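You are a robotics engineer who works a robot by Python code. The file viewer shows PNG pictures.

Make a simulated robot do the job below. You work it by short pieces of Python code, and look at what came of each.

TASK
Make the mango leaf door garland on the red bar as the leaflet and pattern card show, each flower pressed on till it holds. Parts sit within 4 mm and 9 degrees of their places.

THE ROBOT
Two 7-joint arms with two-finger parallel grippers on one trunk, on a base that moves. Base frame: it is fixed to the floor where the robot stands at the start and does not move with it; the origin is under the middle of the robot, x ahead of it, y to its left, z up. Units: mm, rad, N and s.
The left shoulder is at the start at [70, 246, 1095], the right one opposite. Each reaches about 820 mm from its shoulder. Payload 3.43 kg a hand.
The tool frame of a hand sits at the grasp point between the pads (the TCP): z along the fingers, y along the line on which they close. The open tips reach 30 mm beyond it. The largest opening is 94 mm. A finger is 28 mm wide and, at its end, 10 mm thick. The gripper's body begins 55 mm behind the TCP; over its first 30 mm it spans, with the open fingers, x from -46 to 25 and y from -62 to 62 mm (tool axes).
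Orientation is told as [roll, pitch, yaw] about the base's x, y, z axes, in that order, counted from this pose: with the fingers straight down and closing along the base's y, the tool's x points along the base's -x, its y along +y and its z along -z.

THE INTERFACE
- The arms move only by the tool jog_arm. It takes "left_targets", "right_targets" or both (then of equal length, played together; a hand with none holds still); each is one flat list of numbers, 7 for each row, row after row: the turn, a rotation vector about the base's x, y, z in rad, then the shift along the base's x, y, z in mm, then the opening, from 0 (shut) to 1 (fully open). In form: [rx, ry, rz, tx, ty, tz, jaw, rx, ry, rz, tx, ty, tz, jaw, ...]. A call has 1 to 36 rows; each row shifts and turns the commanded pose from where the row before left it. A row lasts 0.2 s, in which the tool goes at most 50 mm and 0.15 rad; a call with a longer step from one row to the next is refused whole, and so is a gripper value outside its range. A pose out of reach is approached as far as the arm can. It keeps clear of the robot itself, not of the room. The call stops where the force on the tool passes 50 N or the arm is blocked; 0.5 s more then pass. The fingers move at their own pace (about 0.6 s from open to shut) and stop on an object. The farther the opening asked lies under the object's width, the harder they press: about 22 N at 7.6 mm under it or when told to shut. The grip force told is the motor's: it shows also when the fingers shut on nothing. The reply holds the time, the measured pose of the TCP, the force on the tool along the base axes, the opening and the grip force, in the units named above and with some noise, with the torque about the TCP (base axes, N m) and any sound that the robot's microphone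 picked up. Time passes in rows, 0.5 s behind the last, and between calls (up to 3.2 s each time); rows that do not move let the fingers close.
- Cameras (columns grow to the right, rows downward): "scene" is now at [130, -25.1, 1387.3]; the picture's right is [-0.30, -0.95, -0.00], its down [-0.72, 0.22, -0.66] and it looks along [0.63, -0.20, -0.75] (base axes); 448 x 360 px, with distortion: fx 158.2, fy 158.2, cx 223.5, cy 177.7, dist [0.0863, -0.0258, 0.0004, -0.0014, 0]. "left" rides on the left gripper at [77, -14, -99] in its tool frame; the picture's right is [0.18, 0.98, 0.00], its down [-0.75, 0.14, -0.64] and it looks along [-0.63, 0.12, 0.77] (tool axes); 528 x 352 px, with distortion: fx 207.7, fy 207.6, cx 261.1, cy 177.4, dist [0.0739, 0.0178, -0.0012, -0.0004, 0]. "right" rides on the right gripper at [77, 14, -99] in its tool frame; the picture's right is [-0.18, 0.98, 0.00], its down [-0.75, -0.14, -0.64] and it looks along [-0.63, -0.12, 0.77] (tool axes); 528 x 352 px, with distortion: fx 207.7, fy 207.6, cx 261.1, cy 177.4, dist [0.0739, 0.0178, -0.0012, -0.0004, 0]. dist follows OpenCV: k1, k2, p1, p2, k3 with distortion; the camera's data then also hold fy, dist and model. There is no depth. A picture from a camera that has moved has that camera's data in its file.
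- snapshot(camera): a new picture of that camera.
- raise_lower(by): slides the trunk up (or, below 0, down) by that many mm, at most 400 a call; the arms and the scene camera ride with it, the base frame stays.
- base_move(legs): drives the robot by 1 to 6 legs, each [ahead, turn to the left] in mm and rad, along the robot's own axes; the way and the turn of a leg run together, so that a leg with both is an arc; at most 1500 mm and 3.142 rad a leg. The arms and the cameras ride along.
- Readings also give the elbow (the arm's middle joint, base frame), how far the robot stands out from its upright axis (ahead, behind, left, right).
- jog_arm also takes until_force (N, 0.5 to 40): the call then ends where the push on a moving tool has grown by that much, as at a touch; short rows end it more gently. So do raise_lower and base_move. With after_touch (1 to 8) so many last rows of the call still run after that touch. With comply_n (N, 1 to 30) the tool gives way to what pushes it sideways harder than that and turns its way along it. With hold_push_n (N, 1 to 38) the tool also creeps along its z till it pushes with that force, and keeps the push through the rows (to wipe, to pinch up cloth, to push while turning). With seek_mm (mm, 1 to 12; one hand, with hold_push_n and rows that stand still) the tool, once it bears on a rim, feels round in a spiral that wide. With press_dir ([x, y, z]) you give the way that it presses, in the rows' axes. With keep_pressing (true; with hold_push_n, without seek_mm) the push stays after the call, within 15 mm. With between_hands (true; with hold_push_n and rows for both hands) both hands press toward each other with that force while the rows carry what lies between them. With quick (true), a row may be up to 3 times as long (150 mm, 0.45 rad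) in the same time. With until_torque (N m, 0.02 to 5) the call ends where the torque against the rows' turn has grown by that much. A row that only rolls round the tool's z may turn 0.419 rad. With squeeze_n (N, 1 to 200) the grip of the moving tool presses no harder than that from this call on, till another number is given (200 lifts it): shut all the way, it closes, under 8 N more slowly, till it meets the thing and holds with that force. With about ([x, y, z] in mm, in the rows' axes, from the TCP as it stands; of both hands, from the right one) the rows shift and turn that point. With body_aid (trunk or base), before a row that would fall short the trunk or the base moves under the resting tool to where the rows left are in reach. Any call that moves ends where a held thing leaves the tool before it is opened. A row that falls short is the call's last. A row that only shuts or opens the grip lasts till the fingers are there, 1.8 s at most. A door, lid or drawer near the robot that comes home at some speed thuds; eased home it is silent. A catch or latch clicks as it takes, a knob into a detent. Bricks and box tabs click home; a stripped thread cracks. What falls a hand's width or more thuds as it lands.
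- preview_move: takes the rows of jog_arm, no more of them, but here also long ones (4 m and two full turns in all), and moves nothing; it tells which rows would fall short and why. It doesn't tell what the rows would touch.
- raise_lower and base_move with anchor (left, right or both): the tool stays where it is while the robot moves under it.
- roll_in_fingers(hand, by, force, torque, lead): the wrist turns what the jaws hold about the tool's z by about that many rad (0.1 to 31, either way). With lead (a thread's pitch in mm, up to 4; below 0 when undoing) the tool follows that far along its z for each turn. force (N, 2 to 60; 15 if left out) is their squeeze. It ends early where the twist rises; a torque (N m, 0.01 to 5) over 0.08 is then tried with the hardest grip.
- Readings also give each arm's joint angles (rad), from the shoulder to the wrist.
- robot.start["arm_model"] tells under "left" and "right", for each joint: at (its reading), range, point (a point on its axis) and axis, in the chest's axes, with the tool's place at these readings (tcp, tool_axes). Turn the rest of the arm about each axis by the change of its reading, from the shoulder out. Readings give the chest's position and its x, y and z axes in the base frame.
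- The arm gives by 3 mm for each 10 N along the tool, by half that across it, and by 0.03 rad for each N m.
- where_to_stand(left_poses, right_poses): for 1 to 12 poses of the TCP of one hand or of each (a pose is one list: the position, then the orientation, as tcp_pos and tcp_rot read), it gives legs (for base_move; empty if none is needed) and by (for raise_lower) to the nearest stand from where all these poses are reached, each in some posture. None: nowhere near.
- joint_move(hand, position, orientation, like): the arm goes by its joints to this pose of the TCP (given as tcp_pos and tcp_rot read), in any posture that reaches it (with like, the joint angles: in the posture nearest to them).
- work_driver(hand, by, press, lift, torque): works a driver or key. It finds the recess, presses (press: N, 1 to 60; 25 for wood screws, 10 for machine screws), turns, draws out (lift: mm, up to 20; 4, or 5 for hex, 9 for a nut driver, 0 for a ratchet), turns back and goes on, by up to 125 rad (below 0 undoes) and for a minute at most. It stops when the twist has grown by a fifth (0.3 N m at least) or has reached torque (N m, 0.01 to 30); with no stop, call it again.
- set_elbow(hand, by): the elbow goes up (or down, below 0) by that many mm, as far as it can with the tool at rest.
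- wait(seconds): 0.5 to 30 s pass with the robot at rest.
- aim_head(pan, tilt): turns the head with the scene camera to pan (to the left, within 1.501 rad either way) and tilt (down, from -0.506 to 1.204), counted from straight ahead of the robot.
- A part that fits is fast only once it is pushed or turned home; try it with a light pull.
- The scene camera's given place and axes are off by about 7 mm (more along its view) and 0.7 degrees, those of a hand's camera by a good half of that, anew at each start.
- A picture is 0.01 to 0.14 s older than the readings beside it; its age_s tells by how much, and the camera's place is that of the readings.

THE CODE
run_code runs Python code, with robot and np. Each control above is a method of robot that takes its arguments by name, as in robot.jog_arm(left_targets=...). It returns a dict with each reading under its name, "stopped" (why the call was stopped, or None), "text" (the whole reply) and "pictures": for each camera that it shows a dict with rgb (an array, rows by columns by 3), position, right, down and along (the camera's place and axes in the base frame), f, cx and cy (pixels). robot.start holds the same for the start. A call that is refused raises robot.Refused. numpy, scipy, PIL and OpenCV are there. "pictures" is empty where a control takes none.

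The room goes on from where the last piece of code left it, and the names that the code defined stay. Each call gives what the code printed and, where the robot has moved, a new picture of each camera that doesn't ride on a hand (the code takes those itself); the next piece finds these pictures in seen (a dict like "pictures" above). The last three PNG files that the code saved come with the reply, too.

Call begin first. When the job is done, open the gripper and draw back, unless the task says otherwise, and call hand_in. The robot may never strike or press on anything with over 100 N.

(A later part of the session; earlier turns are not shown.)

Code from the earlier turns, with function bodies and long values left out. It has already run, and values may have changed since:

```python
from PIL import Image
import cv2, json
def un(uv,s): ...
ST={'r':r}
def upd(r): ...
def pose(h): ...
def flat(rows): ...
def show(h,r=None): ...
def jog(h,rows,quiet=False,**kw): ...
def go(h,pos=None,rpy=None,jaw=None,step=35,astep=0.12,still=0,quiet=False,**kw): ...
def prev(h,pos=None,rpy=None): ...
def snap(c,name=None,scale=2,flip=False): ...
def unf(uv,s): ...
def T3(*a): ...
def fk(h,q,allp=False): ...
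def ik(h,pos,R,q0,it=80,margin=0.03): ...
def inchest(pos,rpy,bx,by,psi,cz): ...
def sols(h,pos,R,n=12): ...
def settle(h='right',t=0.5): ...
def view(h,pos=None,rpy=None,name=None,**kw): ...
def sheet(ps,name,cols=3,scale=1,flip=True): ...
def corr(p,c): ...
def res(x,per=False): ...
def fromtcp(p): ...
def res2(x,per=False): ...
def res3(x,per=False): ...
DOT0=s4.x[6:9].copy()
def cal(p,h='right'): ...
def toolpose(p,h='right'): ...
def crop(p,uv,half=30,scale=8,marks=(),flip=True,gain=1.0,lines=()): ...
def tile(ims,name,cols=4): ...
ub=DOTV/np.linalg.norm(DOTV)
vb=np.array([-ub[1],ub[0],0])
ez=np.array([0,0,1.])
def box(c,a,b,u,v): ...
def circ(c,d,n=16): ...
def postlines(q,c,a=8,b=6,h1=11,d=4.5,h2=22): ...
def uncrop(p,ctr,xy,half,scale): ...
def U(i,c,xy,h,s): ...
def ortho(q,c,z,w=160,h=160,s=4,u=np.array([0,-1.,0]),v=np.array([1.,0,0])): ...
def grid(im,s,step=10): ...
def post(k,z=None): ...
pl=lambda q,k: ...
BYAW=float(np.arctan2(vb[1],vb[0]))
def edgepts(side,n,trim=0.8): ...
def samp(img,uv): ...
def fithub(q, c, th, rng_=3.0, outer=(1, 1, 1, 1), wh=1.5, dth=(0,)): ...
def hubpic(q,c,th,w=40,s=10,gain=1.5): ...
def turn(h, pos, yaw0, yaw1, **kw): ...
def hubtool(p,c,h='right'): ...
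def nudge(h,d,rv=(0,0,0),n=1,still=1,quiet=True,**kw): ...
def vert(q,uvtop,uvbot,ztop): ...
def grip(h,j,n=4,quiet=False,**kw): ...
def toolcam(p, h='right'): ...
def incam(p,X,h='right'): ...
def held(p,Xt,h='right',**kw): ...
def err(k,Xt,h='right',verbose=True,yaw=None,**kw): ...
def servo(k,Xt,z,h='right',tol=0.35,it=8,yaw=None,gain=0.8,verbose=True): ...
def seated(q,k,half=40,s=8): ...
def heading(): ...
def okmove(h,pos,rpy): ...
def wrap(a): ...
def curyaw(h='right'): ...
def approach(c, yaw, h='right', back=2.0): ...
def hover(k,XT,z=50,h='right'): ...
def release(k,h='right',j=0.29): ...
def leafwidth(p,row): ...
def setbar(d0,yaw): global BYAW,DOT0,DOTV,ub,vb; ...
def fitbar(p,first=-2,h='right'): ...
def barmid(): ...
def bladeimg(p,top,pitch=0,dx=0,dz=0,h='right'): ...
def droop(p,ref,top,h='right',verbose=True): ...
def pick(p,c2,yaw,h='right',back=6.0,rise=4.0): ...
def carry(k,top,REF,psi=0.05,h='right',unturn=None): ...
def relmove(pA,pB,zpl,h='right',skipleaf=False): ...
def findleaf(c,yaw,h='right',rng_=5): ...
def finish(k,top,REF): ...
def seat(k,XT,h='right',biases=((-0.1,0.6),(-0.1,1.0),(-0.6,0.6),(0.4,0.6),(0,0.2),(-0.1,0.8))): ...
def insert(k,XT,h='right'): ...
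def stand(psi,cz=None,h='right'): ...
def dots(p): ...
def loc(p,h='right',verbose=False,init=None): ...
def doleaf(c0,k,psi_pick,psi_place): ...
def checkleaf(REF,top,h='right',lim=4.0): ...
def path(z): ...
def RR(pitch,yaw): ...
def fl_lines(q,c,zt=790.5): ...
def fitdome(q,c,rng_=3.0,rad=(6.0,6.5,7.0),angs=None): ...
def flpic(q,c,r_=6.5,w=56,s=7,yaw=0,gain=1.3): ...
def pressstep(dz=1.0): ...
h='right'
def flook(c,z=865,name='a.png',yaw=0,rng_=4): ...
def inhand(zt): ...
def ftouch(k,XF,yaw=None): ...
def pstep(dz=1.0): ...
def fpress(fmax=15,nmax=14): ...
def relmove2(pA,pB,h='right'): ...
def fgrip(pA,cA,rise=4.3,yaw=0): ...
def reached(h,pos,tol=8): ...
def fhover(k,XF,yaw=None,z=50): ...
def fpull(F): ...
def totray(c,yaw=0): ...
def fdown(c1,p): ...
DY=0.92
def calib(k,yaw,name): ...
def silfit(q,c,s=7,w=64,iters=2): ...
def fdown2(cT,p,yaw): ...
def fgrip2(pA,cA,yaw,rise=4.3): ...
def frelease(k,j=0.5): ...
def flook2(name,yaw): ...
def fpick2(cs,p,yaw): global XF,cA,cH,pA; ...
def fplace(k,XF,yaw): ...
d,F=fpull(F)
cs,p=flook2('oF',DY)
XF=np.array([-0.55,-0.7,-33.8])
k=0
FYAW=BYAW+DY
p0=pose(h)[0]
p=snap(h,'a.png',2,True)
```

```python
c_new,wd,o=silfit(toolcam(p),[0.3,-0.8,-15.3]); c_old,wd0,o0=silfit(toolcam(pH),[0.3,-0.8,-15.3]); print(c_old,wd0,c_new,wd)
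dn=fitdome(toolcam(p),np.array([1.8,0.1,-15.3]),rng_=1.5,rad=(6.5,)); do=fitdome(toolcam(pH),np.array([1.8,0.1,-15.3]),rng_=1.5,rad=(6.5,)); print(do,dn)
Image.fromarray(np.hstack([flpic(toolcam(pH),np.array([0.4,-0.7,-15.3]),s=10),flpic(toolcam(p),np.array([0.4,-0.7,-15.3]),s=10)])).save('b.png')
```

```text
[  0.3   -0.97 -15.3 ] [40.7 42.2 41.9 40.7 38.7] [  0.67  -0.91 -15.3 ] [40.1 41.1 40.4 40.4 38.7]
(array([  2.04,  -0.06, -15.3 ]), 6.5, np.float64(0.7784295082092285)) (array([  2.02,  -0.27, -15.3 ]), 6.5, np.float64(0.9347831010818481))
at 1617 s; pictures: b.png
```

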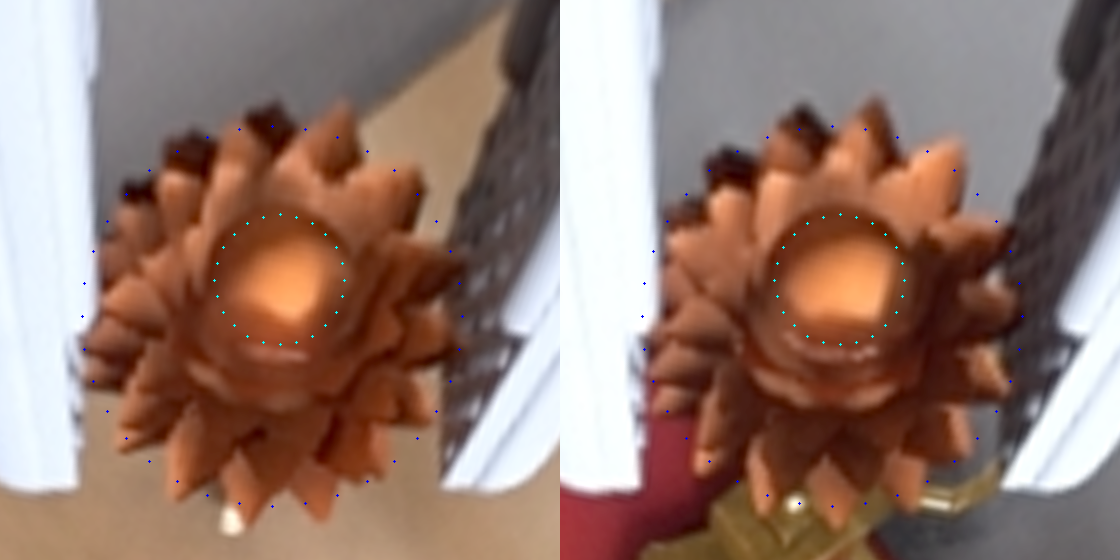

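```python
FYAW=BYAW+0.82
d,a,q=servo(k,XF,38,tol=1.0,gain=0.6,yaw=FYAW)
d,a,q=ftouch(k,XF,yaw=FYAW); p=snap(h,'a.png',2,True)
heard,d,F=fpress(fmax=7,nmax=12)
```

```text
off u,v,z [-0.38  0.85 39.2 ] ang(mrad) [ -2.  -1. 101.] n 5 fit [ 0.8 -0.2  1.4  1. ] F [0.5, 0.0, 0.3]
  off u,v,z [-0.9   0.42 37.73] ang(mrad) [ 2. -8. -6.] n 5 fit [1.5 0.2 0.4 1.2] F [-0.8, 0.2, -0.1]
  off u,v,z [-0.9   0.42 37.73] ang(mrad) [ 2. -8. -6.] n 5 fit [1.5 0.2 0.4 1.2] F [-0.8, 0.2, -0.1]
  off u,v,z [-0.54 -0.39 23.22] ang(mrad) [5. 6. 2.] n 5 fit [ 0.1 -0.5  1.3  1.1] F [0.3, 0.1, 0.2]
  off u,v,z [ 0.29 -0.55 23.08] ang(mrad) [5. 6. 3.] n 5 fit [ 1.   0.7 -0.1 -0.7] F [-0.4, 0.0, -0.4]
  off u,v,z [ 0.47 -0.61 23.08] ang(mrad) [5. 6. 3.] n 5 fit [ 1.1  0.5 -0.1 -0.6] F [0.7, -0.2, 0.0]
  off u,v,z [ 0.38 -0.6  23.95] ang(mrad) [5. 6. 2.] n 5 fit [ 1.3 -0.9  0.3 -0.2] F [-0.5, 0.0, 0.4]
  off u,v,z [-0.56  0.62 25.14] ang(mrad) [2. 7. 2.] n 5 fit [ 2.9  0.9 -0.3 -0.5] F [-0.3, 0.4, 0.1]
  off u,v,z [-0.37  0.33 24.75] ang(mrad) [3. 7. 2.] n 5 fit [ 2.9  0.9 -0.4 -0.7] F [-0.2, 0.2, 0.2]
  off u,v,z [-0.32  0.33 24.74] ang(mrad) [3. 7. 2.] n 5 fit [ 2.9  0.9 -0.3 -0.8] F [0.2, -0.2, -0.6]
stopped None
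  off u,v,z [-0.05  0.   11.96] ang(mrad) [4. 6. 2.] n 5 fit [ 1.3 -0.8  0.7 -1.3] F [-0.2, -0.7, 0.1]
  u,v,z [ 0.42 -0.19 12.04] F [1.22, -1.76, 3.46] w 39.5 ['heard: snap'] None
  u,v,z [ 0.42 -0.23 12.07] F [-0.2, -0.41, 2.87] w 39.5 [] None
  u,v,z [ 0.41 -0.2  11.98] F [-0.33, -0.93, 5.23] w 39.5 [] None
  u,v,z [ 0.4  -0.18 11.94] F [-0.29, -0.9, 7.64] w 39.5 [] None
snap heard True
at 1631 s; pictures: scene, a.png
```

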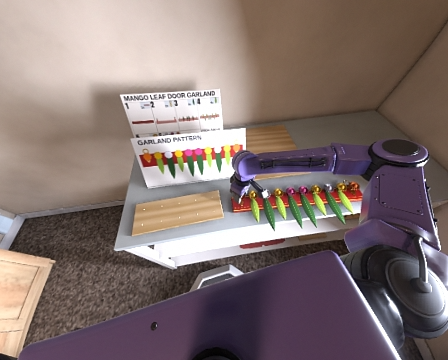

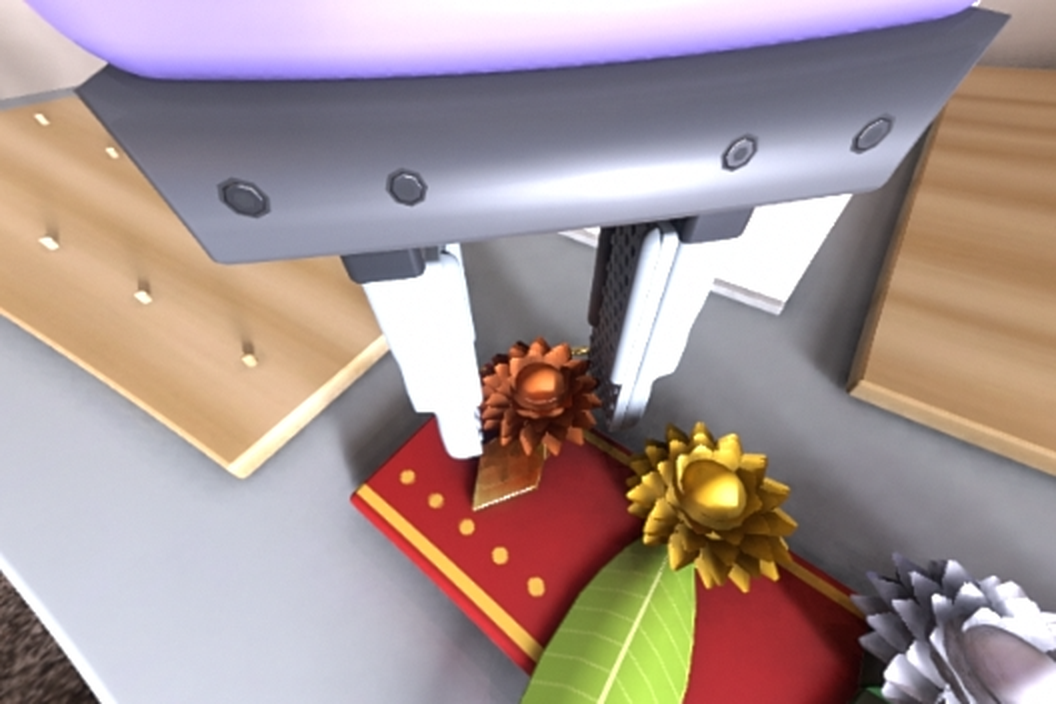

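```python
_,d,F=fpress(); d,F=fpull(F); imf=frelease(k,0.5)
p0=pose(h)[0]; go(h,[p0[0],p0[1],915],quiet=True)
FIN=[]
for kk in (0.5,2.5,4.5,6.5,8.5):
    c=post(0)+(post(9)-post(0))*kk/9+vb*12
    assert okmove(h,[c[0],c[1],915],[0,0,BYAW])
    p=view(h,[c[0],c[1],915],[0,0,BYAW],None,jaw=1.0); q=loc(p,h,verbose=True); FIN.append((kk,p,q if q is not None else cal(p)))
ims=[]
for k in range(10):
    q=FIN[k//2][2]; c=post(k)+ez*29.5
    im=ortho(q,c,c[2],54,54,5,ub,vb); im=np.ascontiguousarray((255*(im/255.)**(1/1.2)).astype(np.uint8)); m=54*5/2-0.5
    for a in np.linspace(0,2*np.pi,24,endpoint=False): cv2.circle(im,(round(m+6.5*5*np.cos(a)),round(m+6.5*5*np.sin(a))),1,(0,255,255),-1)
    ims.append(im)
Image.fromarray(np.vstack([np.hstack(ims[:5]),np.hstack(ims[5:])])).save('a.png')
Image.fromarray(FIN[2][1]['rgb']).resize((1584,1056),Image.LANCZOS).rotate(180).save('b.png')
```

```text
u,v,z [ 0.38 -0.16 11.94] F [-0.35, -1.54, 10.1] w 39.5 [] None
  u,v,z [ 0.36 -0.15 11.99] F [-0.4, -1.98, 12.18] w 39.5 [] None
  u,v,z [ 0.33 -0.11 11.98] F [-0.6, 0.03, 14.29] w 39.5 [] None
  u,v,z [ 0.32 -0.12 12.05] F [1.95, -0.3, 16.37] w 39.5 [] None
snap heard False
  u,v,z [ 0.3  -0.14 12.02] F [0.32, 1.92, 4.5] w 39.5 [] None
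  u,v,z [ 0.31 -0.22 12.2 ] F [-1.03, 2.81, -0.13] w 39.5 [] None
  u,v,z [ 0.31 -0.24 12.21] F [-0.16, 0.19, 0.21] w 39.5 [] None
  u,v,z [ 0.3  -0.22 12.16] F [-0.68, 0.33, -2.68] w 39.5 [] None
pull -2.68 rise 0.1442797402501128
  u,v,z [ 0.3  -0.22 12.11] F [2.19, -0.89, 0.45] w 39.5 [] None
lift None
loc [-1.22 -0.51  1.2  -0.1   0.11  3.52] 5 5 0.11
loc [-1.68  0.43  0.2   1.12  0.11  3.55] 8 8 0.1
loc [ 0.57 -0.19 -0.3   1.02 -0.13  5.76] 5 5 0.06
loc [-0.4   0.25  0.38  0.82 -0.01  3.22] 5 5 0.08
loc [-0.63  0.83 -0.79  1.28  0.01  3.88] 8 8 0.1
loc [-0.05  0.57 -0.1  -0.05  0.02  3.93] 6 6 0.09
at 1658 s; pictures: scene, a.png, b.png
```

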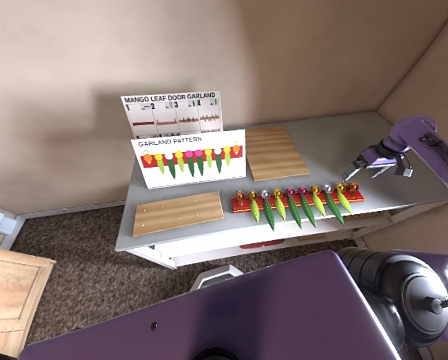

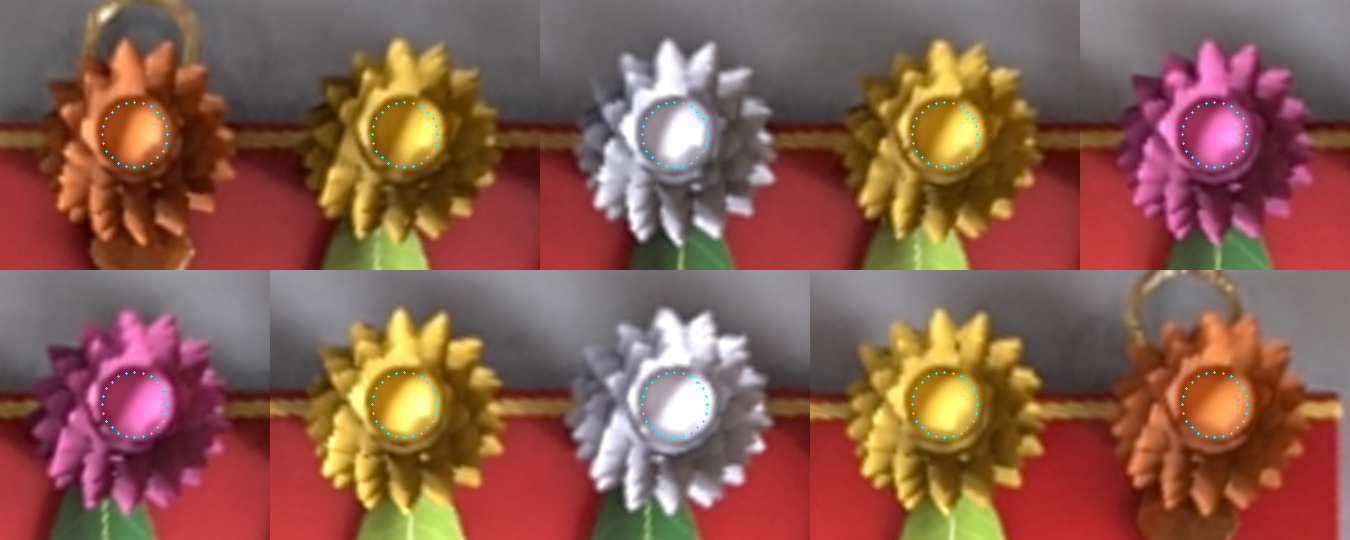

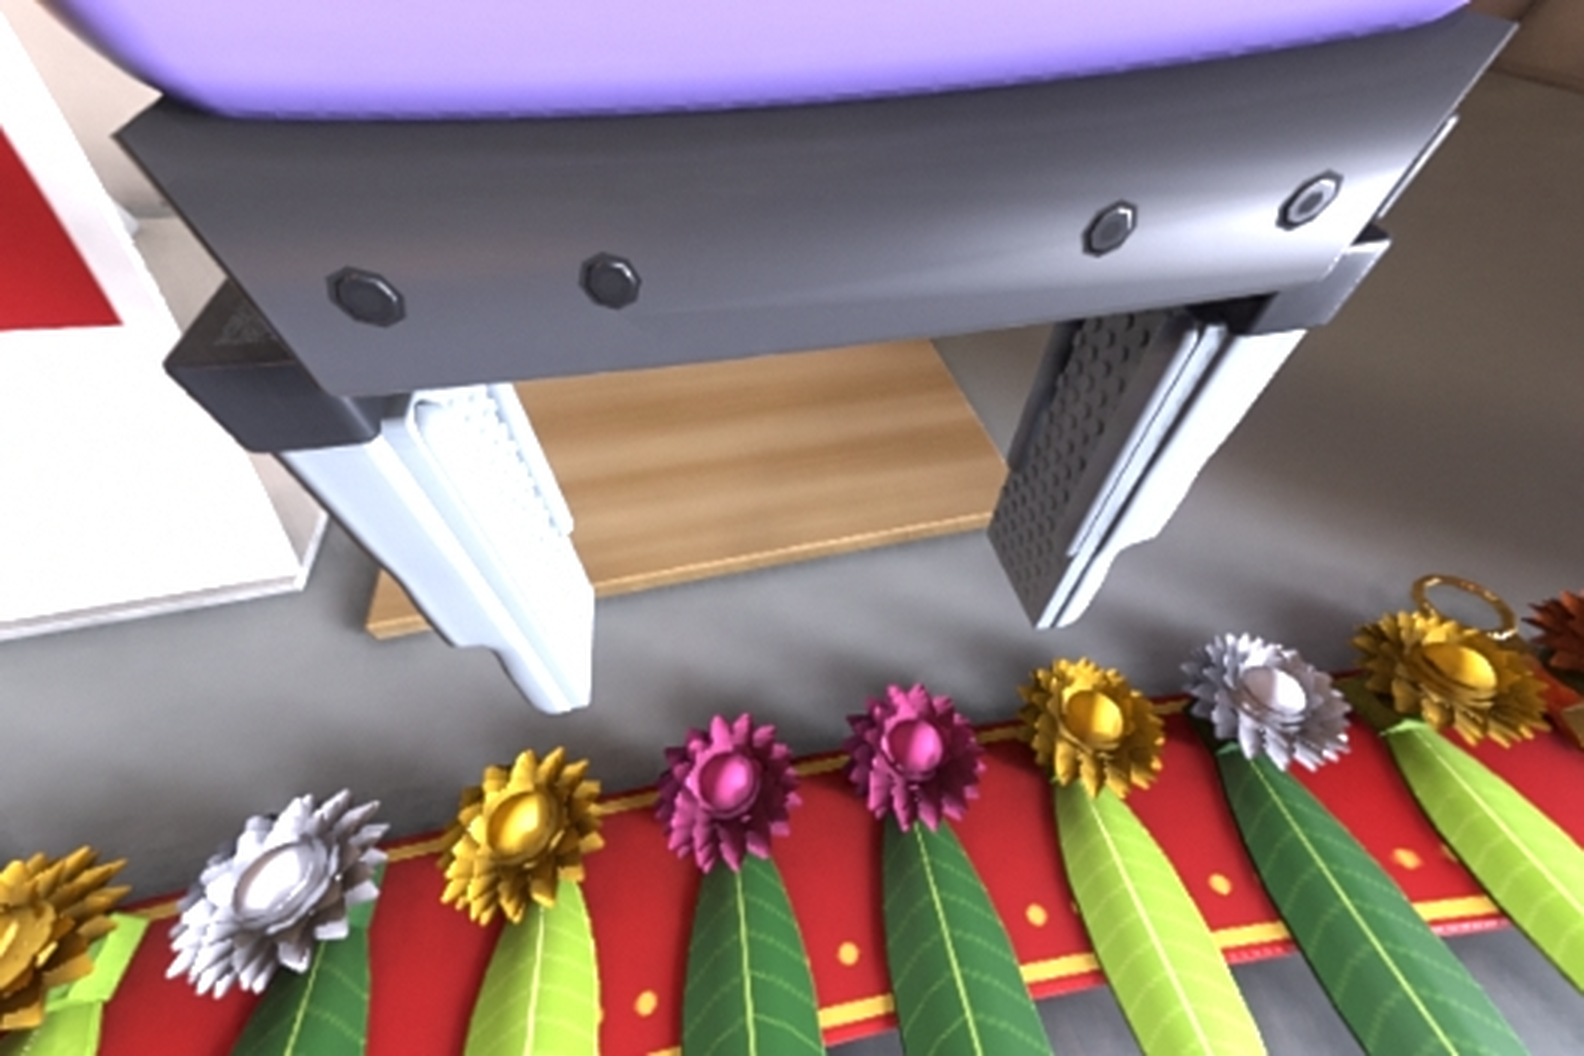

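```python
rows=[]; OUT=[]
for kk in (7,4.5,2):
    c=post(0)+(post(9)-post(0))*kk/9+vb*(-20)
    if not okmove(h,[c[0],c[1],960],[0,0,BYAW]): continue
    p=view(h,[c[0],c[1],960],[0,0,BYAW],None,jaw=1.0); q=loc(p,h,verbose=True); q=q if q is not None else cal(p)
    cc=post(0)+(post(9)-post(0))*kk/9+vb*(-70)+ez*5
    im=np.ascontiguousarray(ortho(q,cc,cc[2],260,240,2,ub,vb))
    for k in range(10):
        u_=(post(k)-cc)@ub
        if abs(u_)<125:
            x=im.shape[1]/2+u_*2
            for y in range(100,im.shape[0],14): cv2.circle(im,(round(x),y),1,(255,0,255),-1)
    OUT.append(im)
Image.fromarray(np.hstack(OUT[::-1])).save('a.png')
assert okmove(h,[470,-640,1080],[0,0,0]); go(h,[470,-640,1080],[0,0,0],jaw=1.0,still=2)
robot.aim_head(pan=-0.45,tilt=0.85); ps=snap('scene')
Image.fromarray(ps['rgb']).crop((60,70,400,270)).resize((1700,1000),Image.LANCZOS).save('b.png')
```

```text
loc [ 1.09  0.56 -0.77  2.49 -0.25  2.3 ] 10 10 0.08
loc [ 0.1  -0.83 -0.1   2.84 -0.15  1.06] 12 12 0.07
loc [ 0.97  1.18  0.07  2.44 -0.25  3.61] 11 11 0.08
right pos [ 472.  -640.  1081.6] rot [-0.004, 0.0, 0.005] F [-0.3 -0.7  0.4] w 93.5 gf 0.1 stop None []
at 1667 s; pictures: scene, a.png, b.png
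```

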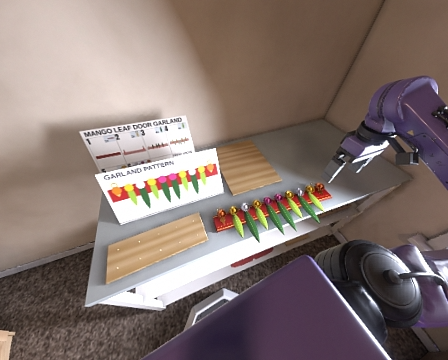

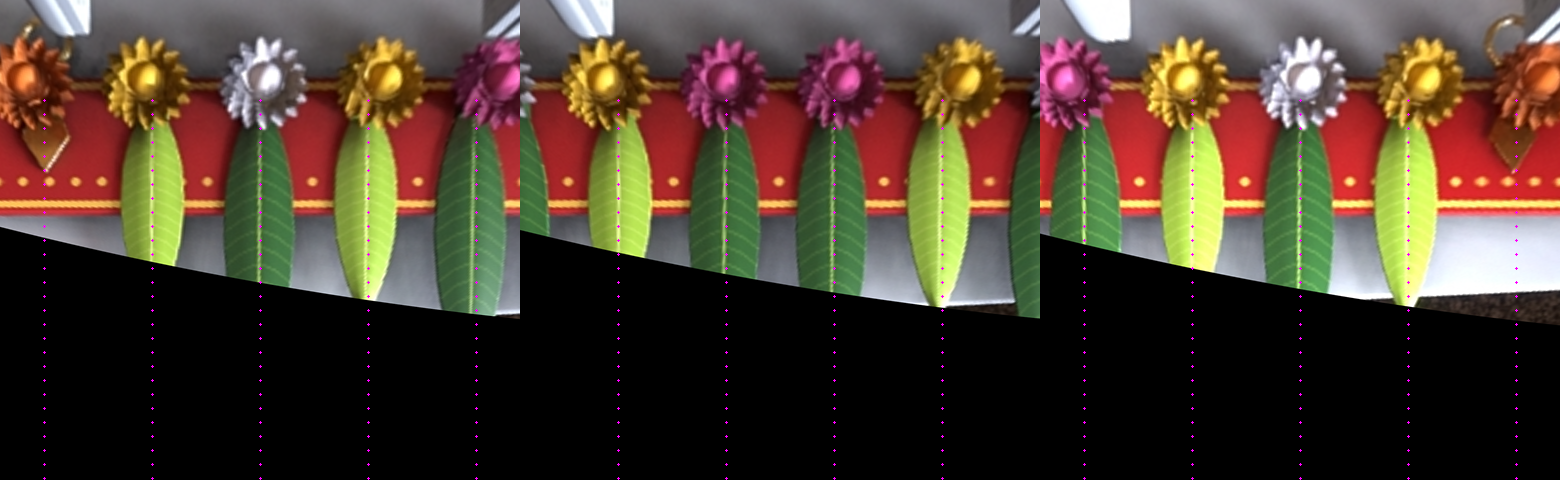

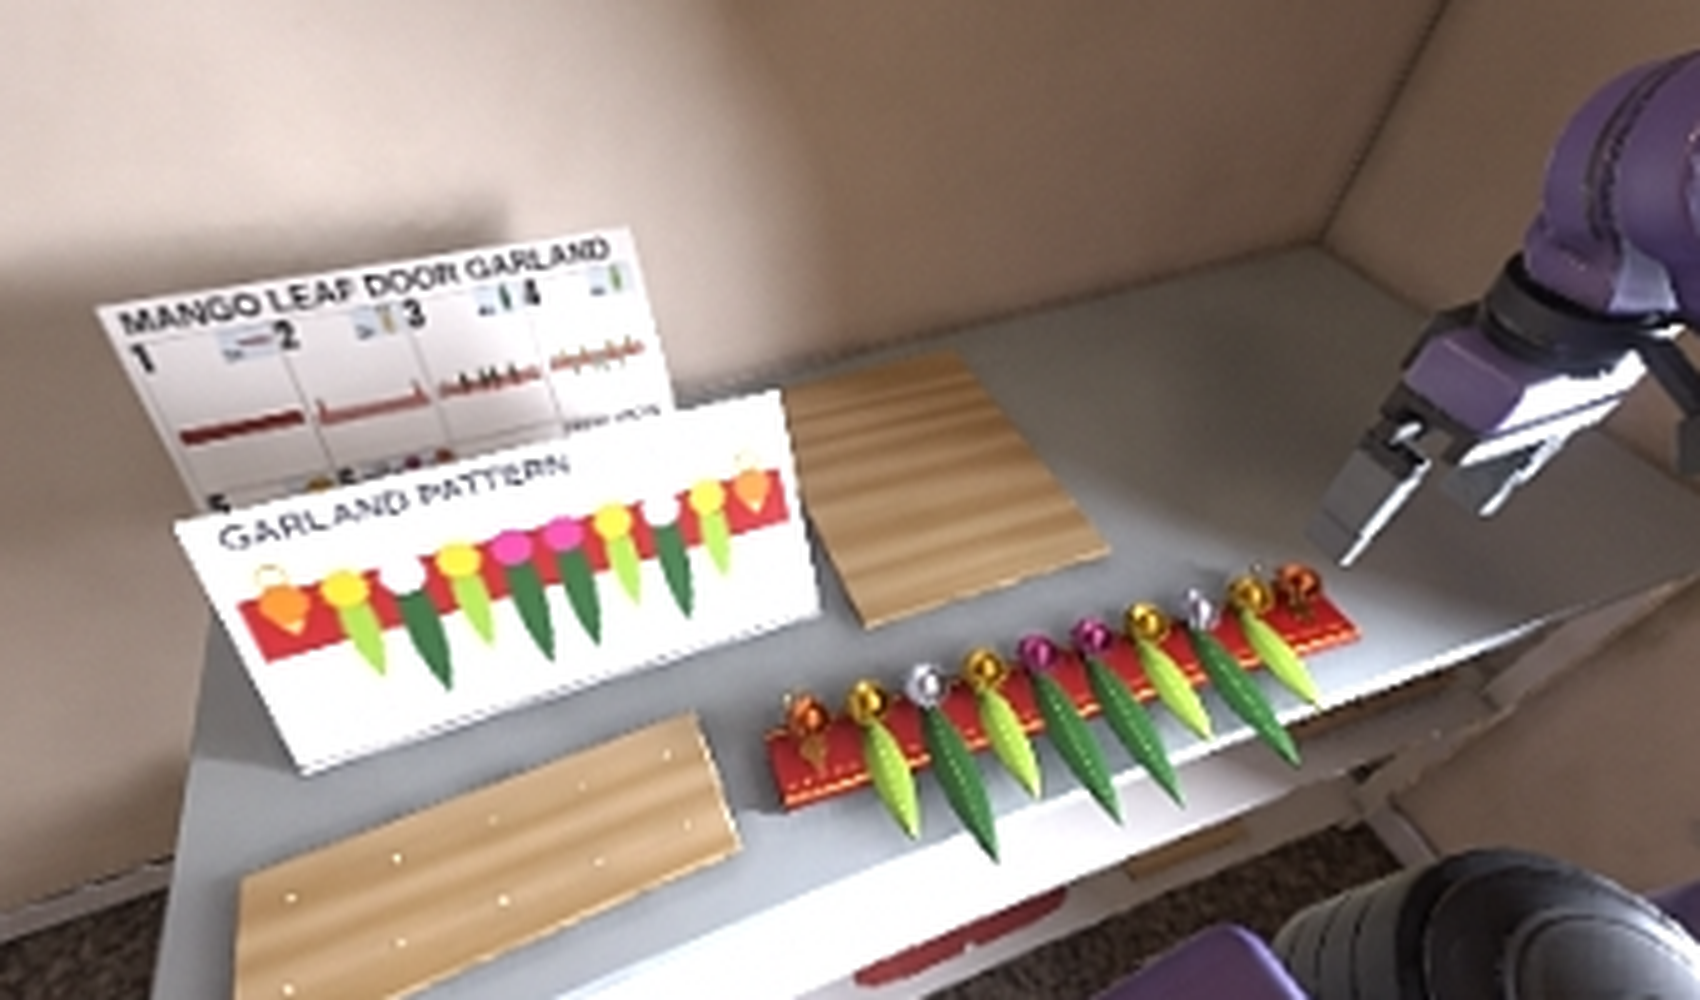

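Request:
hand_in()

```text
Handed in.
```

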